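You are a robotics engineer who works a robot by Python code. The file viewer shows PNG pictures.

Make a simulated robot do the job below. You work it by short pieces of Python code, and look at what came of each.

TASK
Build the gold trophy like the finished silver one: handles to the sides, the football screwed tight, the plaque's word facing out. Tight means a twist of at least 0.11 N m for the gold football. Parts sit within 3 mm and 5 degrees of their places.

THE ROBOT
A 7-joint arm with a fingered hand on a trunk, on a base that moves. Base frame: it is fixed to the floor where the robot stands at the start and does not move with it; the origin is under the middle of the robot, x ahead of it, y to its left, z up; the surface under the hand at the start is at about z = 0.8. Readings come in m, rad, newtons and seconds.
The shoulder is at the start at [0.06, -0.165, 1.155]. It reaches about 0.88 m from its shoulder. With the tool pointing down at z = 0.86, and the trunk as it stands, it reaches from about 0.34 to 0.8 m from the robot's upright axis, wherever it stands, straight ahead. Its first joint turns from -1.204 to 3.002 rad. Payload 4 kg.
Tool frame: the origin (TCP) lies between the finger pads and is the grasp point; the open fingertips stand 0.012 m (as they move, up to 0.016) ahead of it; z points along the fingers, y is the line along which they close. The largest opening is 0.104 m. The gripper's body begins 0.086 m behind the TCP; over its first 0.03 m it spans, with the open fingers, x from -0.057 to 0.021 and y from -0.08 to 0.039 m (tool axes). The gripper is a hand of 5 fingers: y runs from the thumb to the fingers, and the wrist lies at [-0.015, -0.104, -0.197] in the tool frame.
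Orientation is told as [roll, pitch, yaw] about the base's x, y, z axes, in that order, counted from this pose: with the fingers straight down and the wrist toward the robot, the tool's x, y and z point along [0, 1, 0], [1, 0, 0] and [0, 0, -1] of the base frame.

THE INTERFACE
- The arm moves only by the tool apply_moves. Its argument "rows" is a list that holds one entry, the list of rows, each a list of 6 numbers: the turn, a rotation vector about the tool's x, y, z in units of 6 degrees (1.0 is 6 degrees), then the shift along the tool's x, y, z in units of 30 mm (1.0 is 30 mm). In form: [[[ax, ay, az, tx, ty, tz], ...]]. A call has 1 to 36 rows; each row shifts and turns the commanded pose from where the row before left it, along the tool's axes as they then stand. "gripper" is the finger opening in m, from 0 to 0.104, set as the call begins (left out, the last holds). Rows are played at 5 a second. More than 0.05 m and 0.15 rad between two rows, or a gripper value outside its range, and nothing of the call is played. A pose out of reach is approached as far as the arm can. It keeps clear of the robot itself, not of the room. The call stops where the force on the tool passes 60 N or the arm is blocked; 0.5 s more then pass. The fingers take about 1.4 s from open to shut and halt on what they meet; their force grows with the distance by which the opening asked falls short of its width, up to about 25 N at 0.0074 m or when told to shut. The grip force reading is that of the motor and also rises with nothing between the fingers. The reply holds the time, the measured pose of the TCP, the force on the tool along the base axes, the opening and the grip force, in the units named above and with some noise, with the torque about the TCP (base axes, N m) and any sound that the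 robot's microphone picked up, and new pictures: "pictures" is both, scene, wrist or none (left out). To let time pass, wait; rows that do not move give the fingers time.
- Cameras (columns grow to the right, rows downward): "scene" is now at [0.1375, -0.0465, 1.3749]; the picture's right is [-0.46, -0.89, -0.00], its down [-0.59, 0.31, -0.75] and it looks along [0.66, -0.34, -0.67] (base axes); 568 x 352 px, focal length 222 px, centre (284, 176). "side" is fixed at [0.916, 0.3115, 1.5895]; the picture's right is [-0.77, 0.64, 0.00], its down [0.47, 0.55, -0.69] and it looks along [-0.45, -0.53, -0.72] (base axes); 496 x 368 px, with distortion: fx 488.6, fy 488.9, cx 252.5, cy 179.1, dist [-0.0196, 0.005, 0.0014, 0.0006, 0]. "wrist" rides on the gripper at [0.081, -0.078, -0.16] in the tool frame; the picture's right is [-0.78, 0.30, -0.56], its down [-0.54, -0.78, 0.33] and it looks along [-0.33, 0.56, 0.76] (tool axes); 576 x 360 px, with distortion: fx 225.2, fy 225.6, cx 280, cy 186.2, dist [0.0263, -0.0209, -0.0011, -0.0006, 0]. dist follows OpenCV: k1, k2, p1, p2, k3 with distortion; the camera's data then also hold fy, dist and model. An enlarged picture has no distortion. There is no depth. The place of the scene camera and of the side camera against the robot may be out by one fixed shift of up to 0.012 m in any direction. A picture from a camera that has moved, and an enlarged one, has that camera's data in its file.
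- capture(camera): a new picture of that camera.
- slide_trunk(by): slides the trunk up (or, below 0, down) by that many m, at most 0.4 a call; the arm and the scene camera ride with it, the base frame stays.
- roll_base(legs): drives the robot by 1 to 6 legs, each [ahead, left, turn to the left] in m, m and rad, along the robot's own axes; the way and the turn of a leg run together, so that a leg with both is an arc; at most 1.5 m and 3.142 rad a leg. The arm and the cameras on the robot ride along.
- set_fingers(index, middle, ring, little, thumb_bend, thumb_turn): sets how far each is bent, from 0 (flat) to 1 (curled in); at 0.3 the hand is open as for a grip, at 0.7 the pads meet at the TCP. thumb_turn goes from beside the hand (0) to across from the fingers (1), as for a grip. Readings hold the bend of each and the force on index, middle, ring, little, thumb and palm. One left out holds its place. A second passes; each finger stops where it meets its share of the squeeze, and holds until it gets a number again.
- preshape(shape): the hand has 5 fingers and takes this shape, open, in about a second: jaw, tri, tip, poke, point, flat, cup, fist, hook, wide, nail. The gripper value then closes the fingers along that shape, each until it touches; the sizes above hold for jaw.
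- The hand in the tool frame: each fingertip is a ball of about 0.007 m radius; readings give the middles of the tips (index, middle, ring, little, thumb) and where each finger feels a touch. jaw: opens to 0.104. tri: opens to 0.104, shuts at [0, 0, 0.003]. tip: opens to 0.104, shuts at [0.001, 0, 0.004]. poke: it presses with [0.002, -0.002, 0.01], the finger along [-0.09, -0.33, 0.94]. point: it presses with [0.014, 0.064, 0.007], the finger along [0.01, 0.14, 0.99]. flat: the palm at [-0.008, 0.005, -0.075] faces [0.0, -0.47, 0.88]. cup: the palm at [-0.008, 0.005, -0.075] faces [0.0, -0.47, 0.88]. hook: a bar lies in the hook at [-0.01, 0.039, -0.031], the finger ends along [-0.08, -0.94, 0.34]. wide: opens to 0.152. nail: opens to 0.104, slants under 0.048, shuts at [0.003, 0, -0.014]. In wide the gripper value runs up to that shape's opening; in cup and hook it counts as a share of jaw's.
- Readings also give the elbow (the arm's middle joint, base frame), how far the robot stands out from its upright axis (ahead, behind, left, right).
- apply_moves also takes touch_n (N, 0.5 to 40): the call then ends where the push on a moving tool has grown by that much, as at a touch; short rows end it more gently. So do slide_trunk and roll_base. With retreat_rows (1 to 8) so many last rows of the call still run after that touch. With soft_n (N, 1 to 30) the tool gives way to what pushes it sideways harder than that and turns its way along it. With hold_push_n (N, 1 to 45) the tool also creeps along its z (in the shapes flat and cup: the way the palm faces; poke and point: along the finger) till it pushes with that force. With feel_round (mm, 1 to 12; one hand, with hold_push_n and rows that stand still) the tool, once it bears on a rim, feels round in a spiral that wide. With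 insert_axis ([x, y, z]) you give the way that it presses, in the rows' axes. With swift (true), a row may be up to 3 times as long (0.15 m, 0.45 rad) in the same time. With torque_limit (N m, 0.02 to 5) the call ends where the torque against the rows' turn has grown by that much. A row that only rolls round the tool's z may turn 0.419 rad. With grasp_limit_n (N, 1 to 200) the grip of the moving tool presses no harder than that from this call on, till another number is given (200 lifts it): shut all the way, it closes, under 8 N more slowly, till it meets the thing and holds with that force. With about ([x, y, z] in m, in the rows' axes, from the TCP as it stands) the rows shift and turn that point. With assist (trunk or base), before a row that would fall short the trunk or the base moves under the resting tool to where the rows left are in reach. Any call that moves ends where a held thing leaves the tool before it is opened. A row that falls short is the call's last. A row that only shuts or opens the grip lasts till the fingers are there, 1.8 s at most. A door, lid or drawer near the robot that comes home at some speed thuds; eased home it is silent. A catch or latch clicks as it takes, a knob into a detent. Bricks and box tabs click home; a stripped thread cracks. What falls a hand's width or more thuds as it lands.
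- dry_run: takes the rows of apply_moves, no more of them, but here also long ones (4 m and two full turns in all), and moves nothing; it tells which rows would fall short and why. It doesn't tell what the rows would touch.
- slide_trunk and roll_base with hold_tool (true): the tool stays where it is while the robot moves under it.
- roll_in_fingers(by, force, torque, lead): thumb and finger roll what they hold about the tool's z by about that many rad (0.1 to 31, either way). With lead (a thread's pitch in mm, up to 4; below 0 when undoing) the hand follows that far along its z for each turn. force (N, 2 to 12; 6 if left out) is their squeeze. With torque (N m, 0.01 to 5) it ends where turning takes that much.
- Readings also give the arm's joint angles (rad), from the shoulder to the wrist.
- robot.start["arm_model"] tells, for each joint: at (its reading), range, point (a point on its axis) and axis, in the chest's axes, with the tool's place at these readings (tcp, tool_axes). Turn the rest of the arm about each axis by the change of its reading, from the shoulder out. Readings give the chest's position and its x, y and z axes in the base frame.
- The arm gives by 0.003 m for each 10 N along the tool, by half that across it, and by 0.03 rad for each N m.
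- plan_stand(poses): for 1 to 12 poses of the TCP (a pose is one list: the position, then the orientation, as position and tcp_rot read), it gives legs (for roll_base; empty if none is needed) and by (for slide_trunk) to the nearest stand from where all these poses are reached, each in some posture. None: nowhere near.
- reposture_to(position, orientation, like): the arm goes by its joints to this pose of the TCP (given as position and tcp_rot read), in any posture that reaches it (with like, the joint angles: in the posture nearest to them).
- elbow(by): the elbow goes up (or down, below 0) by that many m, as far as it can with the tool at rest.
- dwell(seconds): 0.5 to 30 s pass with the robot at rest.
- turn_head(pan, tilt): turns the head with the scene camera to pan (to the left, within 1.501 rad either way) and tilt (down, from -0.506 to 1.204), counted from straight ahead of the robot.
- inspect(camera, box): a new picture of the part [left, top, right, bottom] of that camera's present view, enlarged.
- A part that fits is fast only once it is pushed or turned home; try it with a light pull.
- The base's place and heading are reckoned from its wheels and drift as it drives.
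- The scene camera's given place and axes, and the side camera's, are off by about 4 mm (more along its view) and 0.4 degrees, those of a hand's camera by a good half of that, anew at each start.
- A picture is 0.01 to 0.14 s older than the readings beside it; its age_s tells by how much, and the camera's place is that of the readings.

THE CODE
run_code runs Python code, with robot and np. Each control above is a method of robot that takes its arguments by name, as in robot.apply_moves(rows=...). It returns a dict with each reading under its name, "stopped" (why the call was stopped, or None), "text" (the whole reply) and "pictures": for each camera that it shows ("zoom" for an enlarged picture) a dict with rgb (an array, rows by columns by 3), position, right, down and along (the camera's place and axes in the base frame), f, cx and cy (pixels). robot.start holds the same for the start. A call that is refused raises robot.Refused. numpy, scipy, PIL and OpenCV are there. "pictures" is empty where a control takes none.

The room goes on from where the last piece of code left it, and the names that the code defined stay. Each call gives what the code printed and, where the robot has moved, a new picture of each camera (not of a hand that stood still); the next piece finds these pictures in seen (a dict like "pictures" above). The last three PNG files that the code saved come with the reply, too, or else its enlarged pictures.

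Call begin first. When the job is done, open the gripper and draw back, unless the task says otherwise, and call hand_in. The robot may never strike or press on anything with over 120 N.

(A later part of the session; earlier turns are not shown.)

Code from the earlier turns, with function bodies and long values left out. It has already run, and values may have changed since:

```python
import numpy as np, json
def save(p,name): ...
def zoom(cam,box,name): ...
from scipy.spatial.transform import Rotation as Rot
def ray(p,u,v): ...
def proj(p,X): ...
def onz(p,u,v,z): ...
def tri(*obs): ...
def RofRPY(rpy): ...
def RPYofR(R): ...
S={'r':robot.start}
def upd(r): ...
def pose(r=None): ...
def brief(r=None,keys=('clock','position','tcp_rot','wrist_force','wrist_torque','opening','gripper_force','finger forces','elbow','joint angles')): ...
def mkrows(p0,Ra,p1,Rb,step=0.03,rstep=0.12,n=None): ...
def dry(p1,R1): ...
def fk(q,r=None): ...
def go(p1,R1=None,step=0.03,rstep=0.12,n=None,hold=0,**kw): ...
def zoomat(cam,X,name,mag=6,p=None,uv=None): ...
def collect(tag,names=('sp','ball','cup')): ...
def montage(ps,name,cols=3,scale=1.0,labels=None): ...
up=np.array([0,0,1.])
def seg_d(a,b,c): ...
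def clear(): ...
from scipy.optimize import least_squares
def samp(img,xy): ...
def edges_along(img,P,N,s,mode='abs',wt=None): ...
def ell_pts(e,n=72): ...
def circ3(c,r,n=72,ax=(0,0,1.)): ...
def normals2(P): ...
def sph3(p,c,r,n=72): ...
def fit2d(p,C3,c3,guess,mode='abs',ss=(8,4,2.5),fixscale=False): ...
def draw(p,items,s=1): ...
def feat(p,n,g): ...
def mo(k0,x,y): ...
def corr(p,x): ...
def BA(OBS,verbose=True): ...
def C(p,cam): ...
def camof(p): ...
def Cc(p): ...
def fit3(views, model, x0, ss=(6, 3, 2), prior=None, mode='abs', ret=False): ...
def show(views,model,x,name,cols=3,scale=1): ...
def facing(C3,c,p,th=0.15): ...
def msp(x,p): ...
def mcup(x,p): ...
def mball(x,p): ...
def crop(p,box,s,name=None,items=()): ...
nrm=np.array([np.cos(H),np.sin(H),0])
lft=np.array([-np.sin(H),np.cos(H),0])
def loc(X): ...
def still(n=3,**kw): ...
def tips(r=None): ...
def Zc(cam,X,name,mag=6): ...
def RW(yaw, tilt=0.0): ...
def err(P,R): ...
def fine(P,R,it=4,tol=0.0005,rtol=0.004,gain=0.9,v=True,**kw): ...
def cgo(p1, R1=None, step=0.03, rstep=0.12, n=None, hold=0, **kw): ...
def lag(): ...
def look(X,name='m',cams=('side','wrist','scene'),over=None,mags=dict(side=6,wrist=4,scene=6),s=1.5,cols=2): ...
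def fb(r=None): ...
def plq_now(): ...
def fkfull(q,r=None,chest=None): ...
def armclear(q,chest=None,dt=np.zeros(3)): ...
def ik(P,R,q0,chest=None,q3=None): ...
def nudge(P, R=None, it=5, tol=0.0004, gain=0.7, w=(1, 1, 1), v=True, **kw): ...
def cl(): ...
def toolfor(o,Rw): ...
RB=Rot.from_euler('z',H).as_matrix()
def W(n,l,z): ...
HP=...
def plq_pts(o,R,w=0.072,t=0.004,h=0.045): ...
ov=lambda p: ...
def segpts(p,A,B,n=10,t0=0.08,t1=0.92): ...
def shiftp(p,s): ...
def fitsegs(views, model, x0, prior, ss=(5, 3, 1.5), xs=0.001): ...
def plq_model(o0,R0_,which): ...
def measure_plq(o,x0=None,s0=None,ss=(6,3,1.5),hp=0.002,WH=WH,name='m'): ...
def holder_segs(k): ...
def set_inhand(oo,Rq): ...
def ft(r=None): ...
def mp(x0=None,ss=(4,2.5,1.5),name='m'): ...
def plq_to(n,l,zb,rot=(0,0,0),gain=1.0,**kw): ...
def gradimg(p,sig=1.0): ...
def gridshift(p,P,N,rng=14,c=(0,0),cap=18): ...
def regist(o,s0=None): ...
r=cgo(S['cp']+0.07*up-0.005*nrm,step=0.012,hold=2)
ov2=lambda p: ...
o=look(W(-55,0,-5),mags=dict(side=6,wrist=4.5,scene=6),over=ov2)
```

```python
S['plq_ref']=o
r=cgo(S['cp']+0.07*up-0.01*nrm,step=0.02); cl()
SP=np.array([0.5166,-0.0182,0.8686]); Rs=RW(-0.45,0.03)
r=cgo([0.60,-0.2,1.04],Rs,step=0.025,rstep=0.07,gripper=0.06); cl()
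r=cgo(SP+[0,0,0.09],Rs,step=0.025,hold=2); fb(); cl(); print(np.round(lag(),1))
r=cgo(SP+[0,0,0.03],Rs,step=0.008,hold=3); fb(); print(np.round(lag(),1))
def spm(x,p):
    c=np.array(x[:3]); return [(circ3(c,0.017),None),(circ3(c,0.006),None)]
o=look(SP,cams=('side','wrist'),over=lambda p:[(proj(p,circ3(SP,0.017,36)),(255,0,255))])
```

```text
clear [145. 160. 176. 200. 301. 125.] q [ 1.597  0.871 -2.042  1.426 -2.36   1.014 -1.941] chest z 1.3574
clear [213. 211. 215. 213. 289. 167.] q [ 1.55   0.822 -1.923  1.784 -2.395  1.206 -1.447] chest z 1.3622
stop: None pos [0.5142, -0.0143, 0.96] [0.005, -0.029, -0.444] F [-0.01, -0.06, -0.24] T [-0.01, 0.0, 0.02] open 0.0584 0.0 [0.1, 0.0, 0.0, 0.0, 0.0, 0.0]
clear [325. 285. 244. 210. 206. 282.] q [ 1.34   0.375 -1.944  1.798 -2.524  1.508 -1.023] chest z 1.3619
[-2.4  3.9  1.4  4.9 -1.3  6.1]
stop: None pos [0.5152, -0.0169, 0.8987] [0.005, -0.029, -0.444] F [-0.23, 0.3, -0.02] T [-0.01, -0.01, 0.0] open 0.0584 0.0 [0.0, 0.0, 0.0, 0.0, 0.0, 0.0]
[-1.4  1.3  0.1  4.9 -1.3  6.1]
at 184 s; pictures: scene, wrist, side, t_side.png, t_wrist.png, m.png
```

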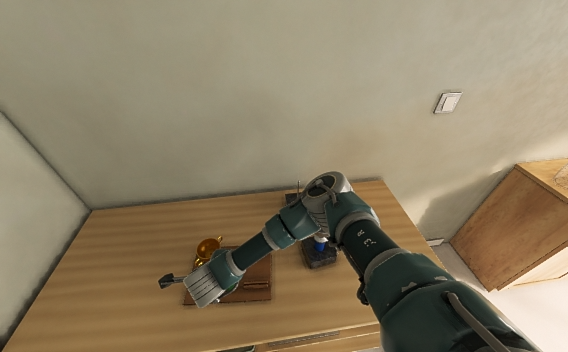

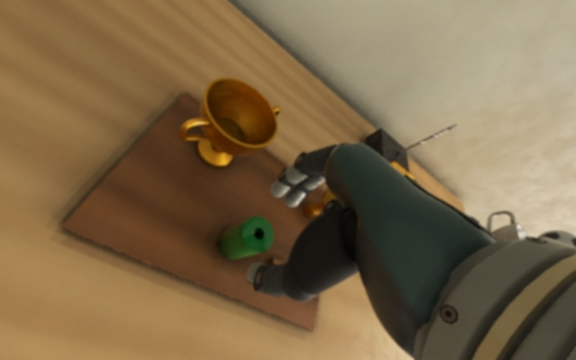

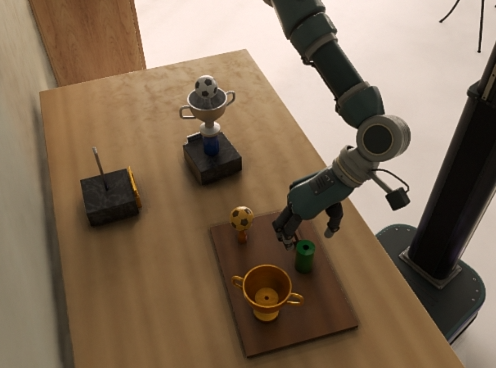

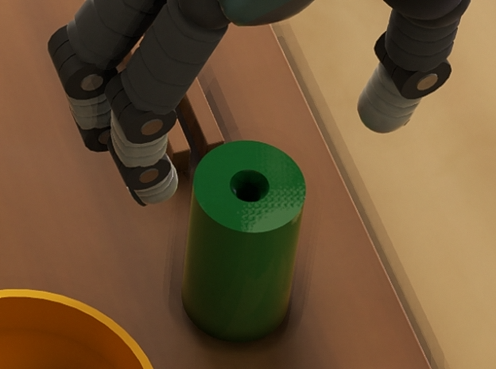

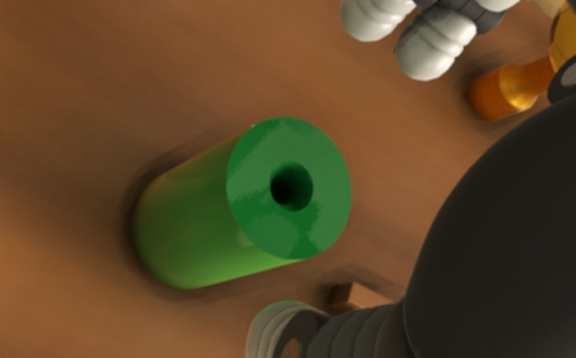

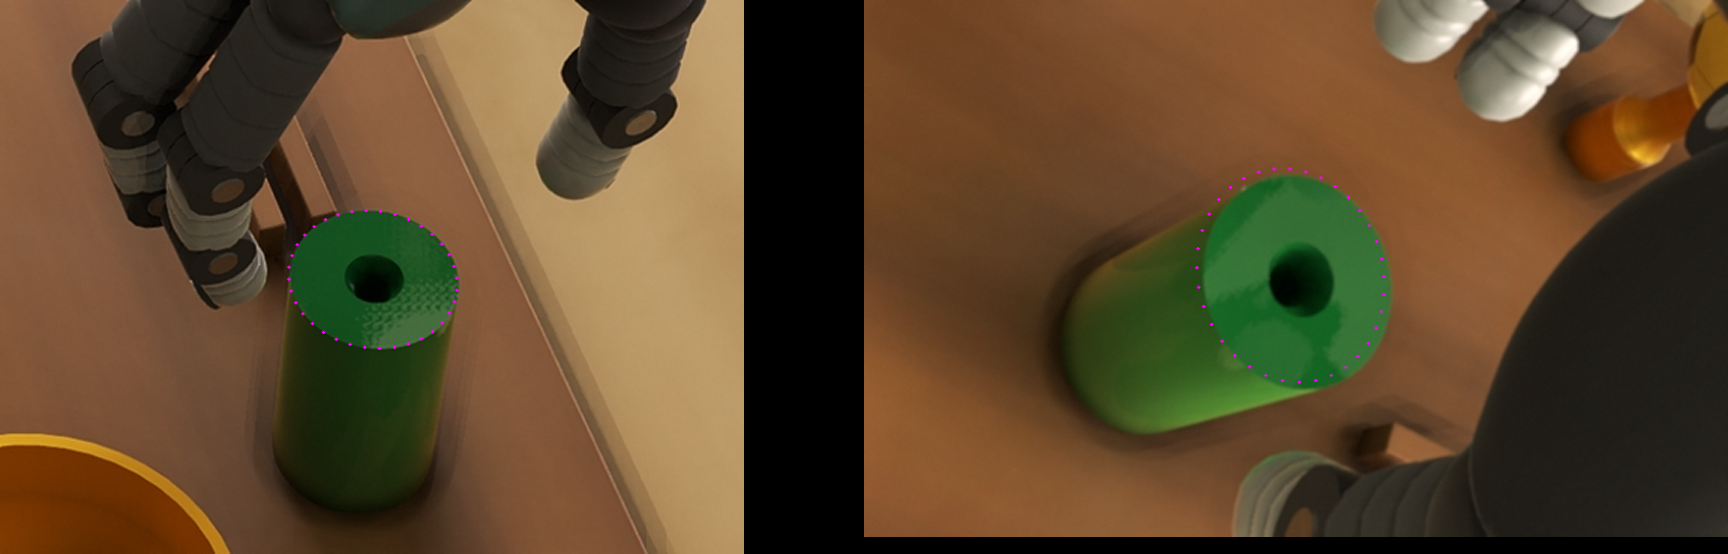

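```python
G=SP+[0,0,-0.0078]+0.0008*Rs[:,1]
r=cgo(G+[0.001,-0.001,0],Rs,step=0.004,hold=3,touch_n=3); fb(); print('err',np.round((pose()[0]-G)*1000,1))
r=still(3,gripper=0.041); ft()
r=still(8,gripper=0.0,grasp_limit_n=7); fb(); ft(); print(r.get('touch'))
r=upd(robot.dwell(seconds=1)); fb(); ft()
o=look(SP-[0,0,0.02],cams=('side','wrist'),over=lambda p:[(proj(p,circ3(SP,0.017,36)),(255,0,255))])
```

```text
stop: None pos [0.5177, -0.0185, 0.8616] [0.005, -0.029, -0.444] F [0.38, 0.08, 0.29] T [-0.02, -0.02, -0.01] open 0.0584 0.0 [0.0, 0.1, 0.0, 0.1, 0.1, 0.1]
err [0.4 0.  0.8]
   tips [[8.8, 27.6, 3.3], [-8.7, 27.4, 3.6], [-0.1, -27.7, 2.7]] f [0.1, 0.0, 0.0, 0.1, 0.1, 0.0] bend [0.54, 0.54, 0.95, 0.96, 0.54, 1.0]
stop: None pos [0.5179, -0.0186, 0.8616] [0.005, -0.029, -0.444] F [0.2, -0.02, 0.01] T [-0.02, -0.02, -0.03] open 0.0293 6.9 [2.7, 3.2, 0.1, 0.1, 5.8, 0.0]
   tips [[9.5, 19.7, 3.6], [-8.5, 20.3, 3.8], [0.3, -22.3, 2.0]] f [2.7, 3.2, 0.1, 0.1, 5.8, 0.0] bend [0.6, 0.6, 1.0, 1.0, 0.58, 1.0]
[[0.0069, 0.0155, 0.0047], [-0.0077, 0.015, 0.0036], None, None, [0.0004, -0.0174, 0.003]]
stop: None pos [0.5179, -0.0186, 0.8616] [0.005, -0.029, -0.444] F [0.05, -0.05, 0.17] T [0.01, 0.0, -0.02] open 0.0293 7.4 [2.7, 3.2, 0.1, 0.0, 5.8, 0.1]
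   tips [[9.5, 19.7, 3.6], [-8.5, 20.3, 3.8], [0.3, -22.3, 2.0]] f [2.7, 3.2, 0.1, 0.0, 5.8, 0.1] bend [0.6, 0.6, 1.0, 1.0, 0.58, 1.0]
at 192 s; pictures: scene, wrist, side, t_side.png, t_wrist.png, m.png
```

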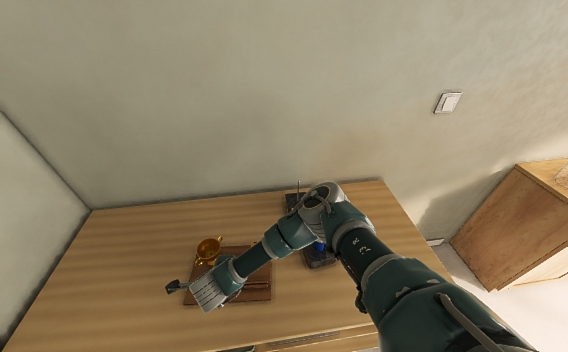

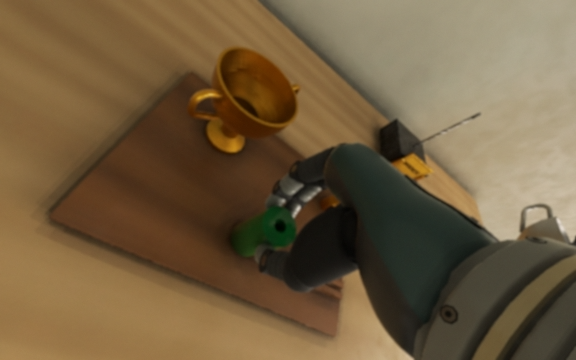

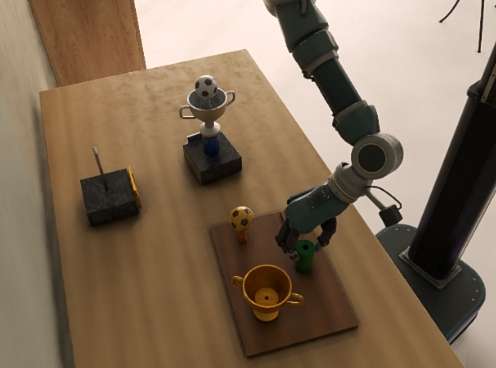

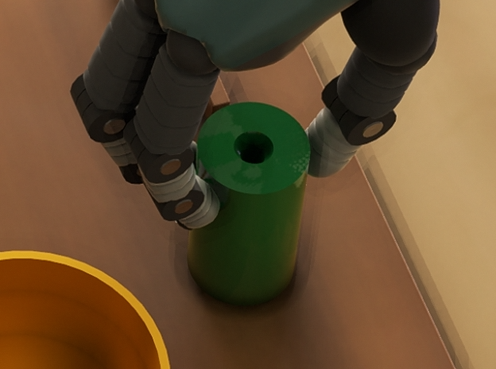

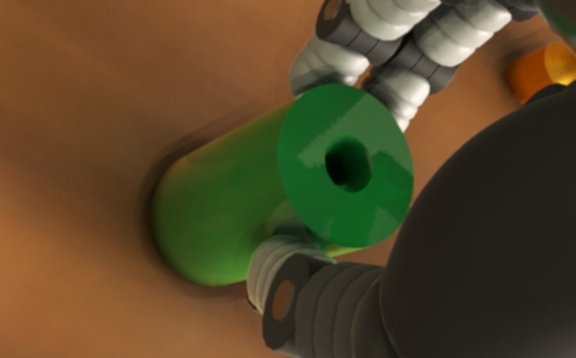

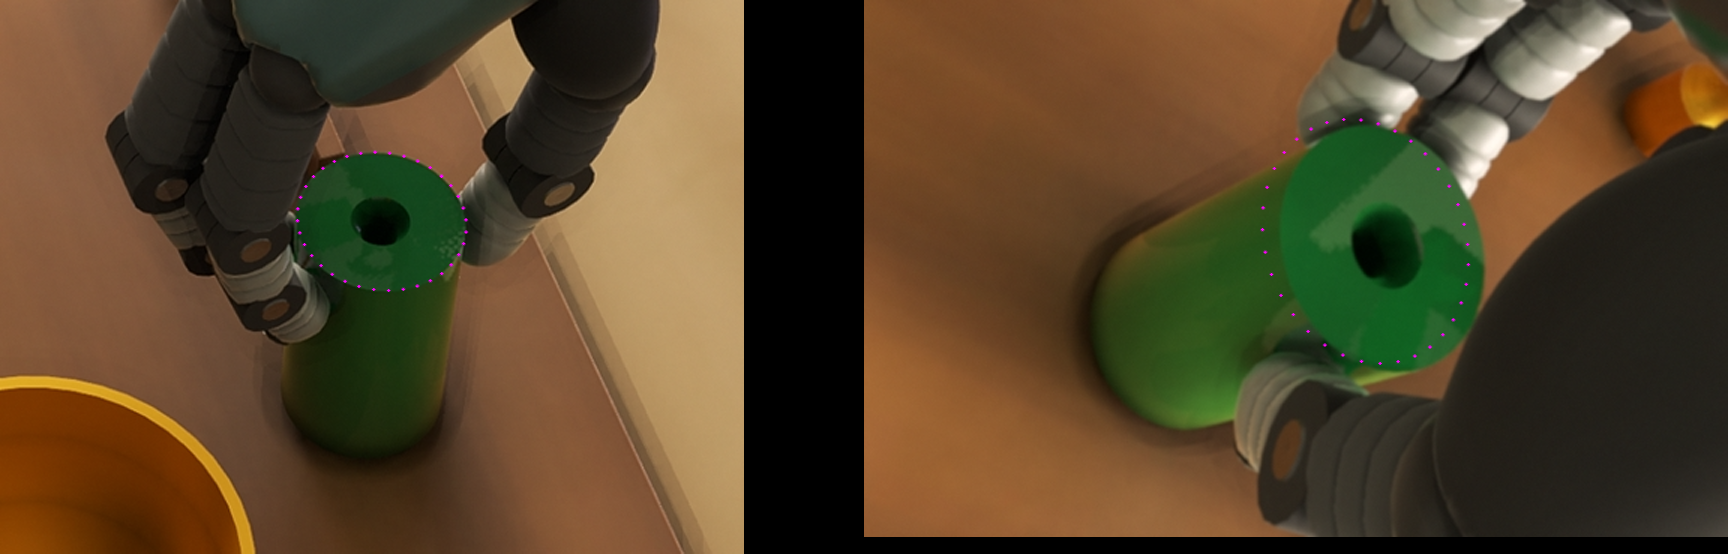

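```python
pg,Rg=pose(); S['ob_t']=Rg.T@(SP-[0,0,0.06]-pg); S['ob_a']=Rg.T@up   # bottom centre and axis in the tool
def ob_now():
    p,R=pose(); return p+R@S['ob_t'],R@S['ob_a']
def ob_tool(B,yaw,Rref=None):
    R=RW(yaw,0.0) if Rref is None else Rref; a=R@S['ob_a']; rv=np.cross(a,up); s=np.linalg.norm(rv)
    R=Rot.from_rotvec(rv/max(s,1e-9)*np.arcsin(s)).as_matrix()@R; return B-R@S['ob_t'],R
ROD=np.array([0.7146,-0.3977,0.966])
r=cgo(S['cp']+0.012*up,step=0.003,hold=1); fb(); ft()
r=cgo(S['cp']+0.19*up,step=0.02); fb()
if not r['stopped']:
    P,R=ob_tool(ROD+0.045*up,-0.6); r=cgo(P,R,step=0.02,hold=1); fb(); cl()
if not r['stopped']:
    P,R=ob_tool(ROD+0.025*up,-0.6); r=cgo(P,R,step=0.005,hold=3); fb(); ft(); print(np.round(lag(),1))
def ovs(p):
    B,a=ob_now(); return [(proj(p,circ3(B,0.017,36,a)),(0,255,255)),(proj(p,circ3(B+0.06*a,0.017,36,a)),(0,255,255)),(proj(p,circ3(ROD,0.003,12)),(255,0,255)),(proj(p,circ3(ROD-0.06*up,0.003,12)),(255,0,255))]
o=look(ROD+0.025*up,mags=dict(side=6,wrist=3.5,scene=6),over=ovs)
```

```text
stop: None pos [0.5176, -0.0188, 0.8725] [0.005, -0.029, -0.444] F [-0.5, 0.3, -0.9] T [0.03, -0.04, -0.01] open 0.0293 7.5 [2.7, 3.2, 0.0, 0.0, 5.8, 0.1]
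   tips [[9.5, 19.7, 3.6], [-8.5, 20.3, 3.8], [0.3, -22.3, 2.0]] f [2.7, 3.2, 0.0, 0.0, 5.8, 0.1] bend [0.6, 0.6, 1.0, 1.0, 0.58, 1.0]
stop: None pos [0.5171, -0.0177, 1.0639] [0.005, -0.029, -0.444] F [0.9, 0.0, -0.8] T [0.0, 0.0, -0.01] open 0.0301 7.2 [2.3, 3.0, 0.1, 0.0, 5.6, 0.0]
stop: None pos [0.7153, -0.3989, 1.0644] [0.005, -0.032, -0.597] F [-1.0, 0.4, -0.6] T [0.03, 0.0, -0.01] open 0.0282 7.5 [2.3, 3.3, 0.0, 0.1, 5.8, 0.1]
clear [198. 204. 208. 210. 283. 189.] q [ 1.513  0.819 -1.81   1.072 -2.101  0.911 -2.005] chest z 1.3621
stop: None pos [0.7163, -0.3974, 1.0425] [0.005, -0.032, -0.597] F [-0.19, -0.45, -0.61] T [0.0, 0.01, -0.01] open 0.0282 6.8 [2.9, 2.9, 0.0, 0.1, 5.7, 0.1]
   tips [[9.5, 19.7, 3.6], [-9.3, 20.1, 4.3], [-0.3, -21.5, 2.5]] f [2.9, 2.9, 0.0, 0.1, 5.7, 0.1] bend [0.6, 0.6, 1.0, 1.0, 0.59, 1.0]
[ 0.5  0.9 -1.5 -1.7 -2.5  3.1]
at 202 s; pictures: scene, wrist, side, t_wrist.png, t_scene.png, m.png
```

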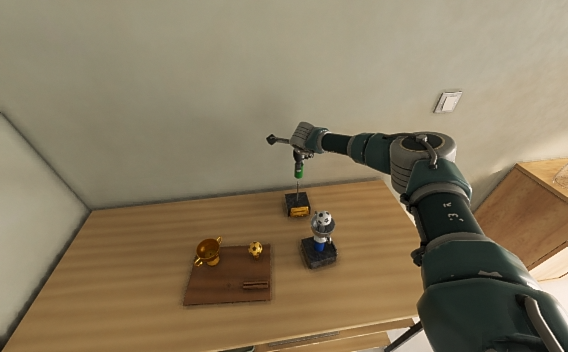

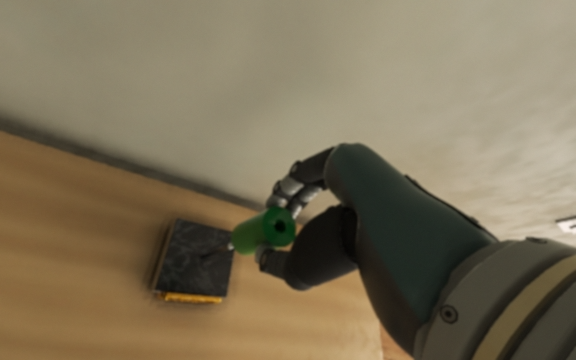

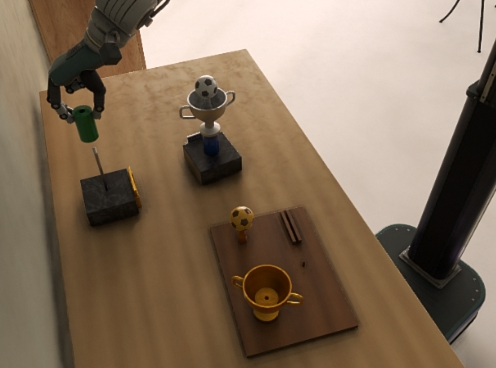

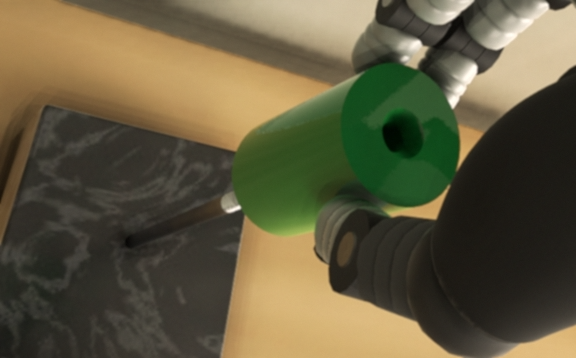

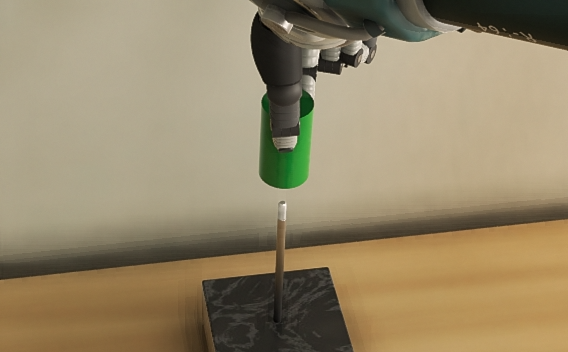

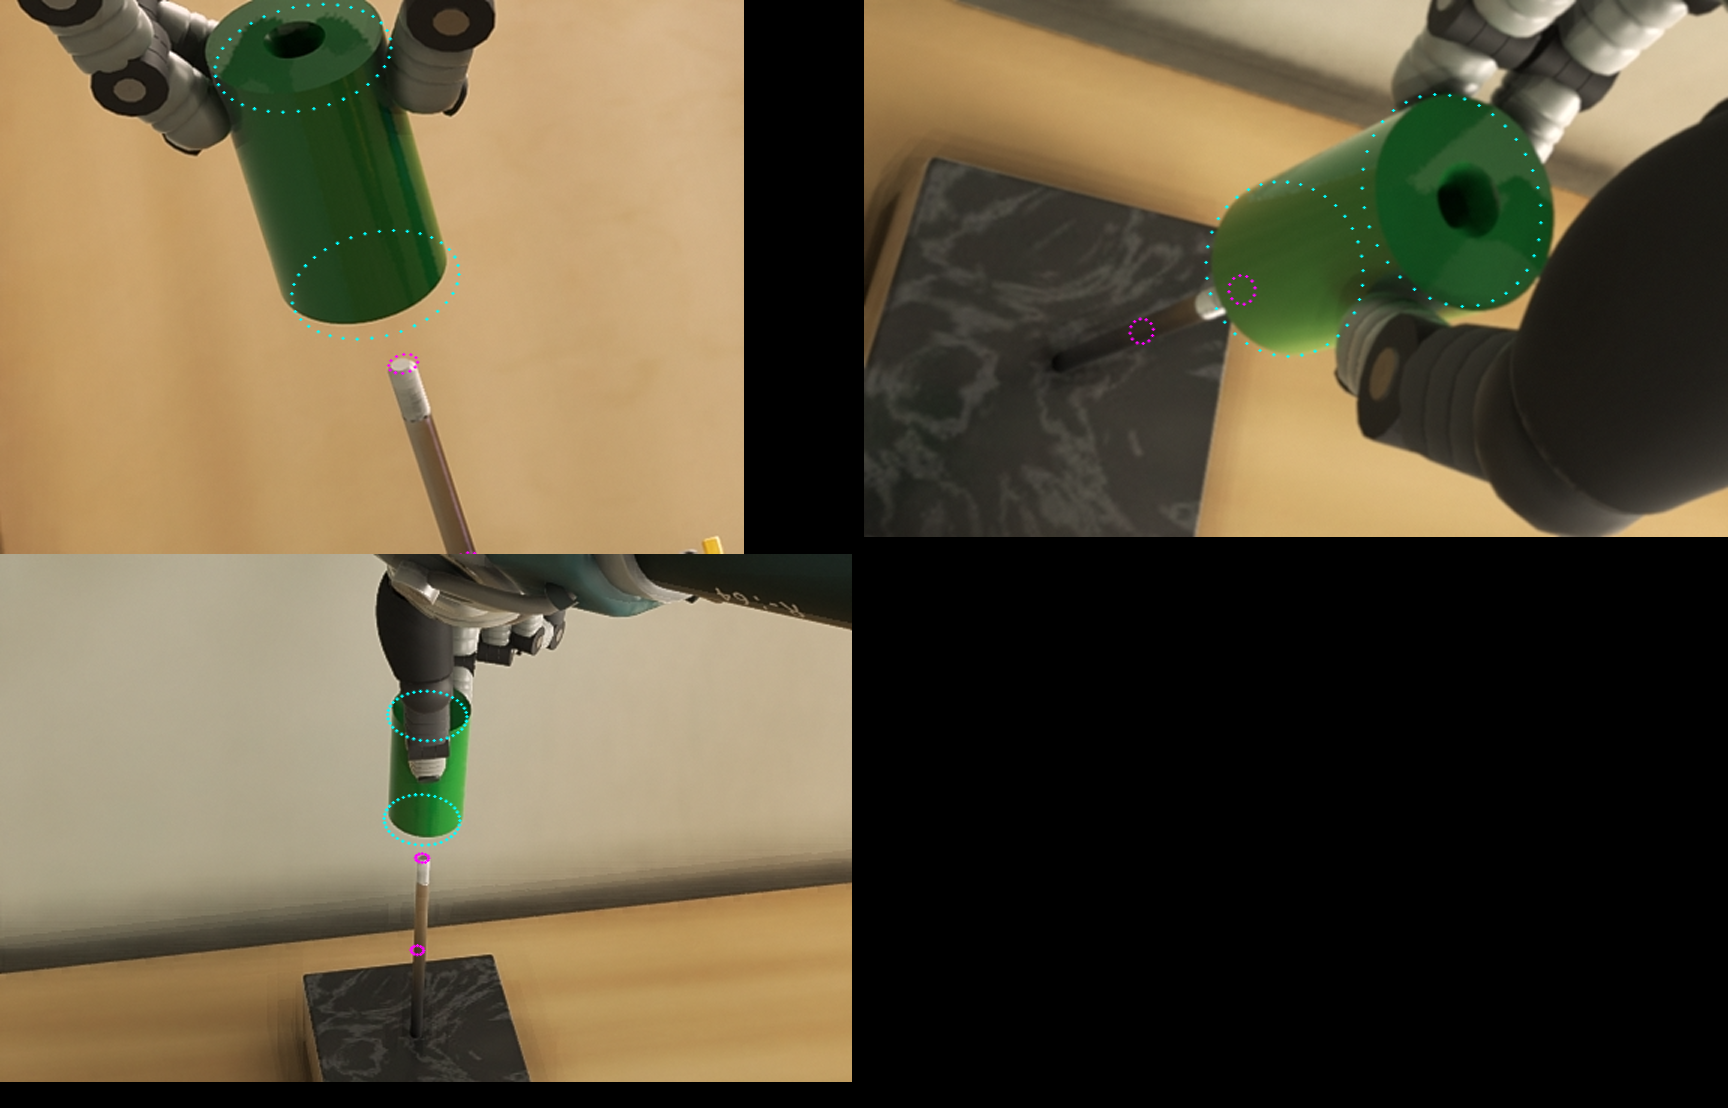

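```python
def sil(p,B,a,r,h0,h1,n=10):
    # two silhouette lines of a cylinder -> 2D points and normals
    o=[]
    d=p['position']-B; d=d-(d@a)*a; L=np.linalg.norm(d); d/=L; s=np.cross(a,d)
    for sg in(1,-1):
        e=d*r*r/L+sg*s*r*np.sqrt(1-(r/L)**2); o.append(segpts(p,B+e+h0*a,B+e+h1*a,n,0,1))
    return np.concatenate([x[0] for x in o]),np.concatenate([x[1] for x in o])
def arc(p,c,a,r,near=True,half=1.2,n=16):
    d=p['position']-c; d=d-(d@a)*a; d/=np.linalg.norm(d); s=np.cross(a,d)
    if not near: d=-d
    th=np.linspace(-half,half,n); X=lambda th:c+r*(np.outer(np.cos(th),d)+np.outer(np.sin(th),s))
    P=proj(p,X(th)); T=proj(p,X(th+0.01))-P; T/=np.linalg.norm(T,axis=1,keepdims=True); return P,np.stack([T[:,1],-T[:,0]],1)
def cat(*o): return np.concatenate([x[0] for x in o]),np.concatenate([x[1] for x in o])
def fitpts(views,ptsf,x0,prior,ss=(5,3,1.5),xs=1e-3):
    x=np.array(x0,float); x0=x.copy()
    for s in ss:
        D={}
        for k,p in views.items():
            P,N=ptsf(x,k,p); E,m=edges_along(p['rgb'],P,N,s,wt=1.0); Hh,Ww=p['rgb'].shape[:2]
            ok=(P[:,0]>2)&(P[:,0]<Ww-2)&(P[:,1]>2)&(P[:,1]<Hh-2); D[k]=(E,N,np.clip(m/np.median(m),0,1)*ok)
        f=lambda x: np.concatenate([D[k][2]*np.sum((ptsf(x,k,views[k])[0]-D[k][0])*D[k][1],1) for k in views]+[(x-x0)/np.array(prior)])
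        x=least_squares(f,x,loss='cauchy',f_scale=0.7,x_scale=xs).x
    return x,float(np.median(np.abs(f(x)))),{k:ptsf(x,k,views[k])[0] for k in views}
def rodpts(k,p,zlo=-0.07,zhi=-0.003,tip=True):
    o=[sil(p,ROD,up,0.003,zlo,zhi,14)]
    if tip and k!='wrist': o.append(arc(p,ROD,up,0.0023,near=False,half=0.8,n=8))
    if k=='wrist': o+= [segpts(p,W(50,50,0),W(50,-50,0),10,0.05,0.7),segpts(p,W(50,50,0),W(-50,50,0),10,0.05,0.9),segpts(p,W(-50,-50,0),W(50,-50,0),10,0.05,0.5)]
    return cat(*o)
def regrod(o,f=rodpts):
    out={};Ps={}
    for k,p in o.items():
        s=gridshift(p,*f(k,p),rng=8 if k=='wrist' else 3,c=(0,0) if k!='scene' else (2,0))
        x,e,P=fitpts({k:p},lambda x,k,p:f(k,shiftp(p,x)),s,[10,10],ss=(2,1.5),xs=1); out[k]=shiftp(p,x); Ps[k]=P[k]; print(k,np.round(x,1),round(e,2),end='; ')
    print(); return out,Ps
def axis(a0,x): a=a0+x[0]*nrm+x[1]*lft; return a/np.linalg.norm(a)
def sp_pts(B,a,k,p):
    o=[sil(p,B,a,0.017,0.003,0.036 if k!='scene' else 0.055,10),arc(p,B,a,0.017)]
    if k=='wrist': o+=[arc(p,B+0.06*a,a,0.017,half=1.4),arc(p,B+0.06*a,a,0.017,near=False,half=1.4)]
    if k=='side': o+=[arc(p,B+0.06*a,a,0.017,half=1.2)]
    return cat(*o)
def measure(o,ptsf,d0=(0,0,0),ss=(12,6,3,1.5),reg=rodpts,name='m'):
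    v,Ps=regrod(o,reg); B0,a0=ob_now(); B0=B0+np.array(d0)
    x,e,P=fitpts(v,lambda x,k,p:ptsf(B0+x[:3],axis(a0,x[3:]),k,p),np.zeros(5),[0.01]*3+[0.1]*2,ss=ss)
    B=B0+x[:3]; a=axis(a0,x[3:]); d=B-ROD
    print('res',round(e,2),'bottom rel rod tip (n,l,z)',np.round(np.array([d@nrm,d@lft,d[2]])*1000,1),'axis lean mrad',np.round(np.array([a@nrm,a@lft])*1000))
    p,R=pose(); S['ob_t']=R.T@(B-p); S['ob_a']=R.T@a
    montage([draw(v[k],[(Ps[k],(255,0,255)),(P[k],(0,255,255))],1.5) for k in v],name,cols=2); return B,a
B,a=measure(o,sp_pts,d0=0.001*nrm+0.003*up)
```

```text
side [-1.4  1.2] 0.09; wrist [-5.5  2.1] 0.12; scene [1.3 0.4] 0.03; 
res 0.18 bottom rel rod tip (n,l,z) [ 1.4 -0.2 27.3] axis lean mrad [-27.  -6.]
at 202 s; pictures: m.png
```

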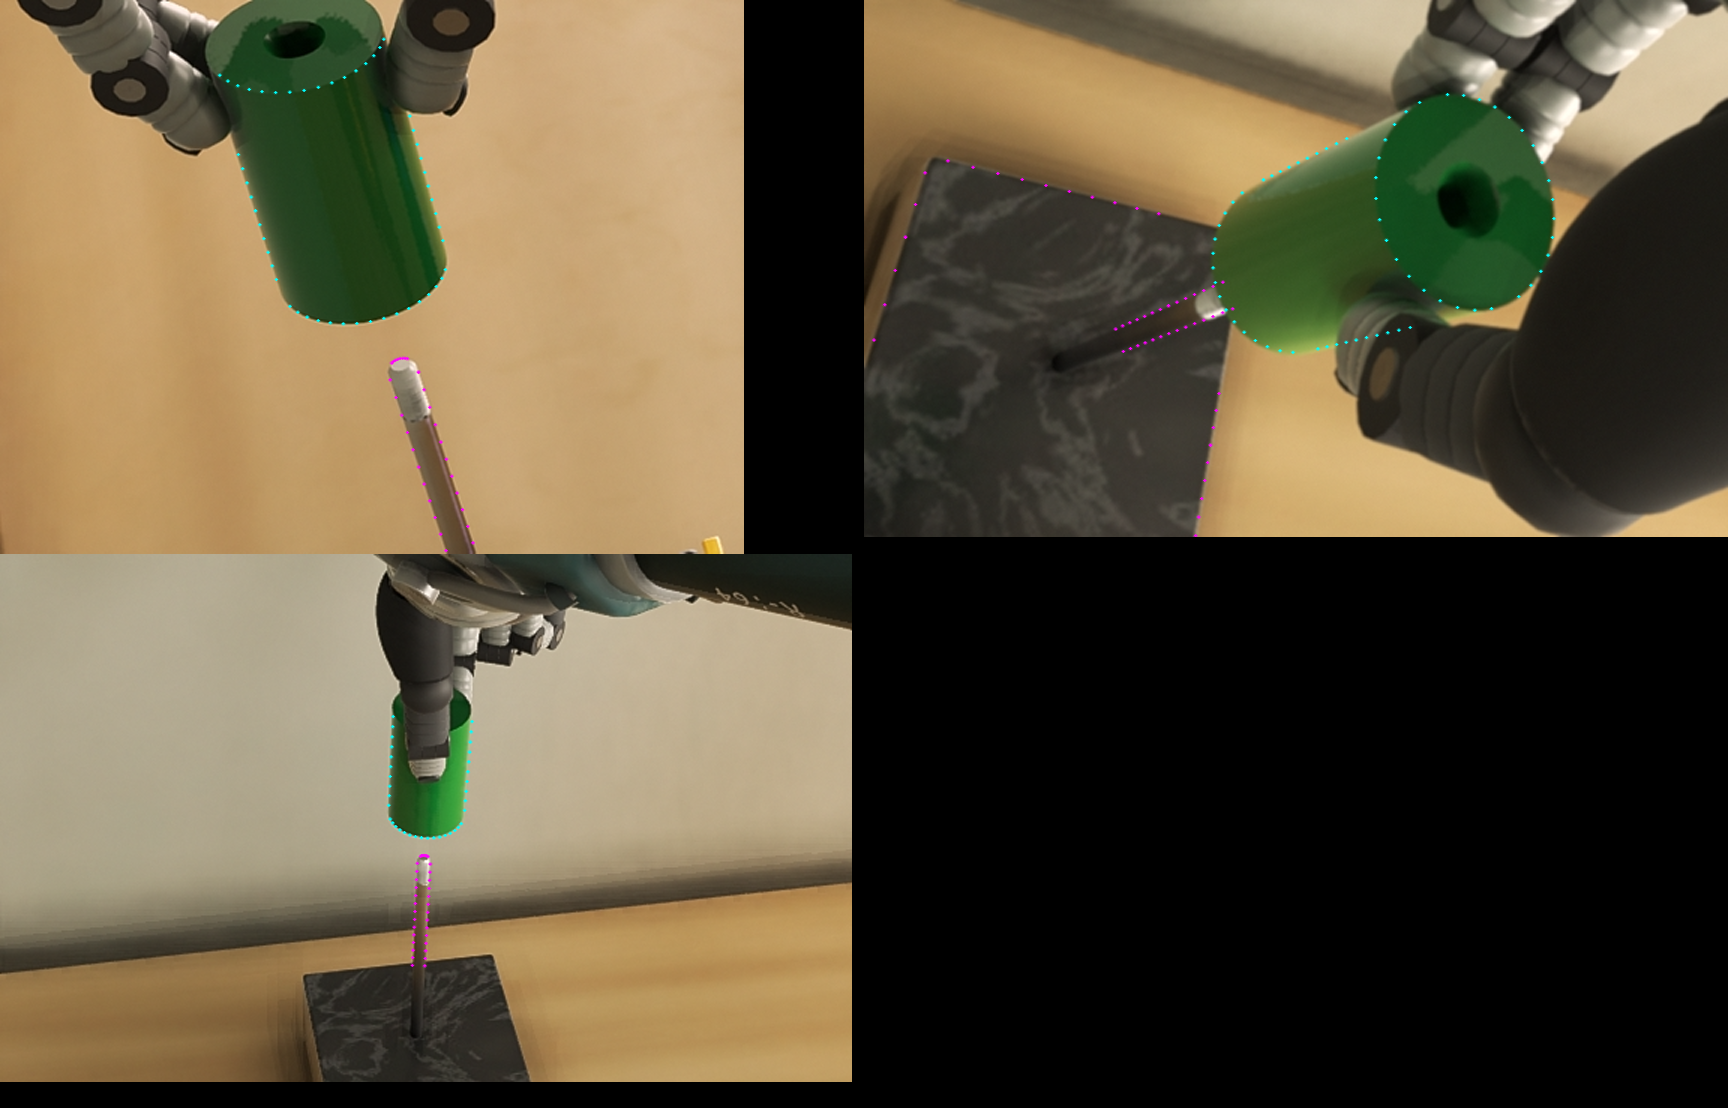

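```python
def ob_to(Bt,gain=1.0,rot=True,step=0.003,hold=3,dyaw=0.0,**kw):
    p,Ra=pose(); Ry=Rot.from_euler('z',dyaw).as_matrix()@Ra
    if rot: P,R=ob_tool(Bt,0,Ry)
    else: R=Ry; P=Bt-R@S['ob_t']
    dR=Rot.from_matrix(R@Ra.T).as_rotvec(); kw.setdefault('touch_n',2.5)
    r=cgo(S['cp']+gain*(P-p),Rot.from_rotvec(gain*dR).as_matrix()@S['cR'],step=step,rstep=0.012,hold=hold,**kw); fb(); return r
def grab(X,mags=dict(side=6,wrist=3.5,scene=6)): return {cam:Zc(cam,X,'t_'+cam,mag=m) for cam,m in mags.items()}
def rodlow(k,p):
    o=[sil(p,ROD,up,0.003,-0.075,-0.018 if k!='wrist' else -0.04,14)]
    if k=='wrist': o+= [segpts(p,W(50,50,0),W(50,-50,0),10,0.05,0.5),segpts(p,W(50,50,0),W(-50,50,0),10,0.05,0.9)]
    return cat(*o)
def regrod(o,f=rodpts):
    out={};Ps={}
    for k,p in o.items():
        s=gridshift(p,*f(k,p),rng=9,c=(-3,0)) if k=='wrist' else np.array(dict(side=(-1.4,1.2),scene=(1.5,0.4))[k])
        x,e,P=fitpts({k:p},lambda x,k,p:f(k,shiftp(p,x)),s,[10,10] if k=='wrist' else [1.5,0.5],ss=(2.5,1.5),xs=1); out[k]=shiftp(p,x); Ps[k]=P[k]; print(k,np.round(x,1),round(e,2),end='; ')
    print(); return out,Ps
ob_to(ROD+0.004*up); B,a=measure(grab(ROD+0.012*up),sp_pts,reg=rodlow,ss=(8,4,2,1.5))
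```

```text
stop: None pos [0.7153, -0.3957, 1.0214] [-0.006, -0.01, -0.595] F [-0.23, 0.0, -0.42] T [0.03, 0.04, -0.01] open 0.0282 6.9 [3.1, 3.1, 0.0, 0.0, 5.8, 0.0]
side [-1.6  1.2] 0.03; wrist [-2.4  2.1] 0.16; scene [1.3 0.4] 0.05; 
res 0.23 bottom rel rod tip (n,l,z) [-0.3  1.9  4.1] axis lean mrad [  3. -27.]
at 205 s; pictures: scene, wrist, side, t_wrist.png, t_scene.png, m.png
```

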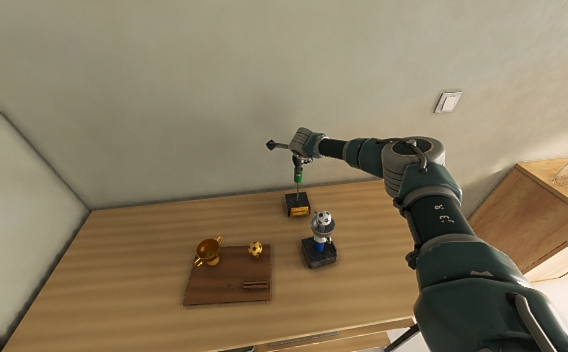

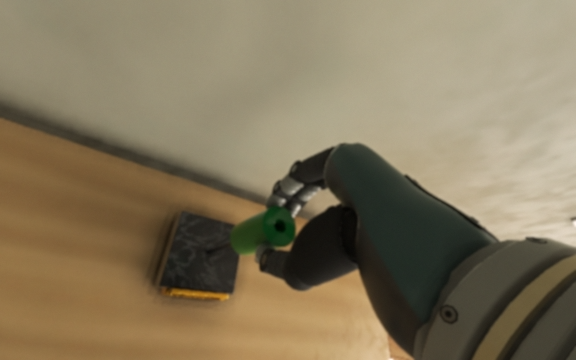

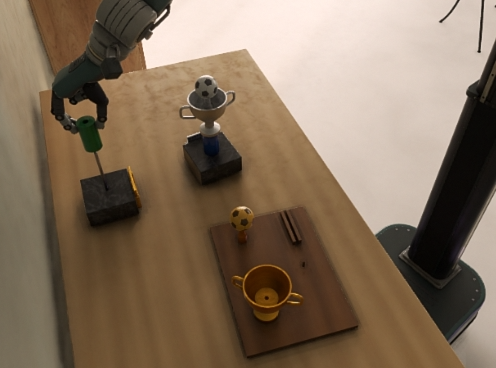

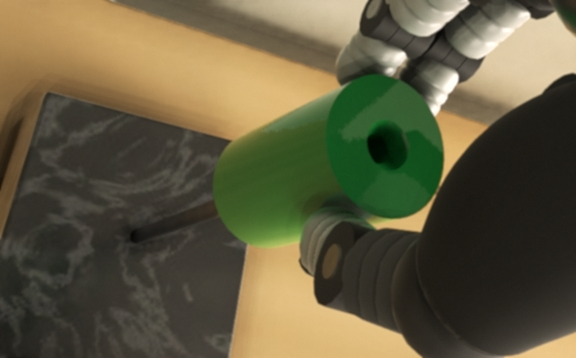

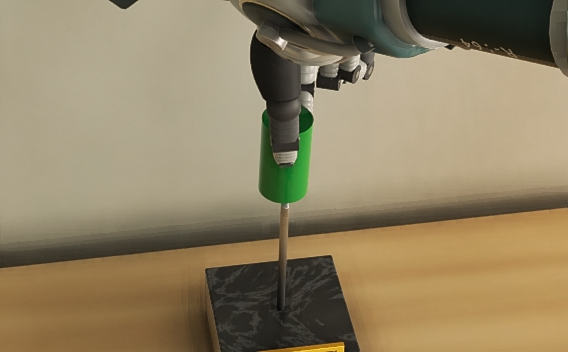

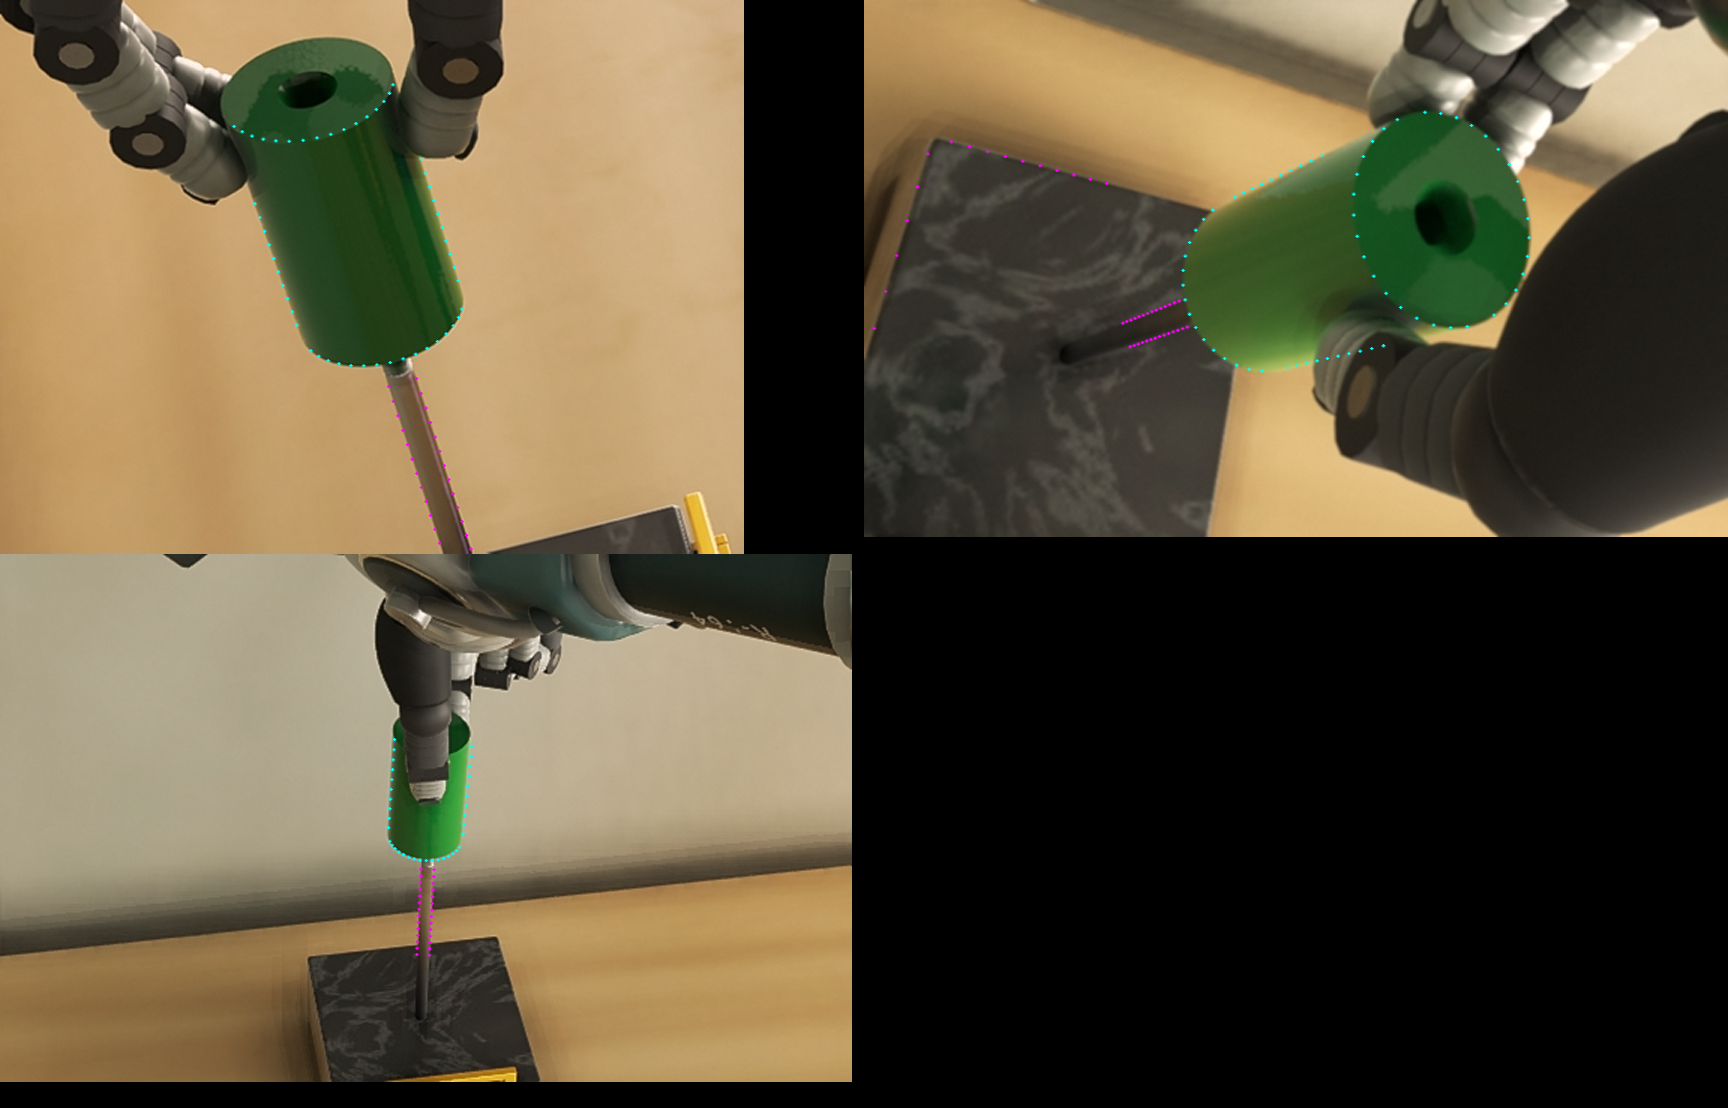

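```python
ob_to(ROD+0.0025*up,gain=0.8,step=0.001); B,a=measure(grab(ROD+0.012*up),sp_pts,reg=rodlow,ss=(6,3,1.5),name='m0')
d=B-ROD
if np.hypot(d[0],d[1])<0.002:
    r=cgo(S['cp']-0.014*up-0.5*np.array([d[0],d[1],0]),step=0.0012,hold=3,touch_n=2.5); fb(); ft()
    B,a=measure(grab(ROD+0.0*up),sp_pts,reg=lambda k,p:cat(sil(p,ROD,up,0.003,-0.10,-0.03 if k!='wrist' else -0.06,14),*([segpts(p,W(50,50,0),W(50,-50,0),10,0.05,0.5),segpts(p,W(50,50,0),W(-50,50,0),10,0.05,0.9)] if k=='wrist' else [])),ss=(6,3,1.5))
```

```text
stop: None pos [0.7152, -0.3962, 1.0211] [-0.03, -0.013, -0.595] F [0.09, 0.09, -0.28] T [0.0, 0.01, 0.0] open 0.0282 7.1 [3.1, 3.1, 0.0, 0.0, 6.0, 0.0]
side [-1.6  1.2] 0.05; wrist [-1.4 -0.5] 0.14; scene [1.3 0.4] 0.13; 
res 0.13 bottom rel rod tip (n,l,z) [-0.5  0.3  4.3] axis lean mrad [ 8. -1.]
stop: None pos [0.7156, -0.3975, 1.0057] [-0.03, -0.012, -0.595] F [0.2, 0.27, -0.59] T [-0.01, 0.0, 0.02] open 0.0283 7.0 [2.9, 3.2, 0.1, 0.1, 5.9, 0.0]
   tips [[8.9, 19.0, 4.2], [-8.7, 19.1, 4.0], [-0.3, -21.5, 2.5]] f [2.9, 3.2, 0.1, 0.1, 5.9, 0.0] bend [0.6, 0.6, 1.0, 1.0, 0.59, 1.0]
side [-1.3  1.2] 0.03; wrist [-1.5  2.6] 0.14; scene [1.5 0.4] 0.09; 
res 0.18 bottom rel rod tip (n,l,z) [  0.3  -1.1 -11.3] axis lean mrad [-2.  7.]
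at 210 s; pictures: scene, wrist, side, t_wrist.png, t_scene.png, m.png
```

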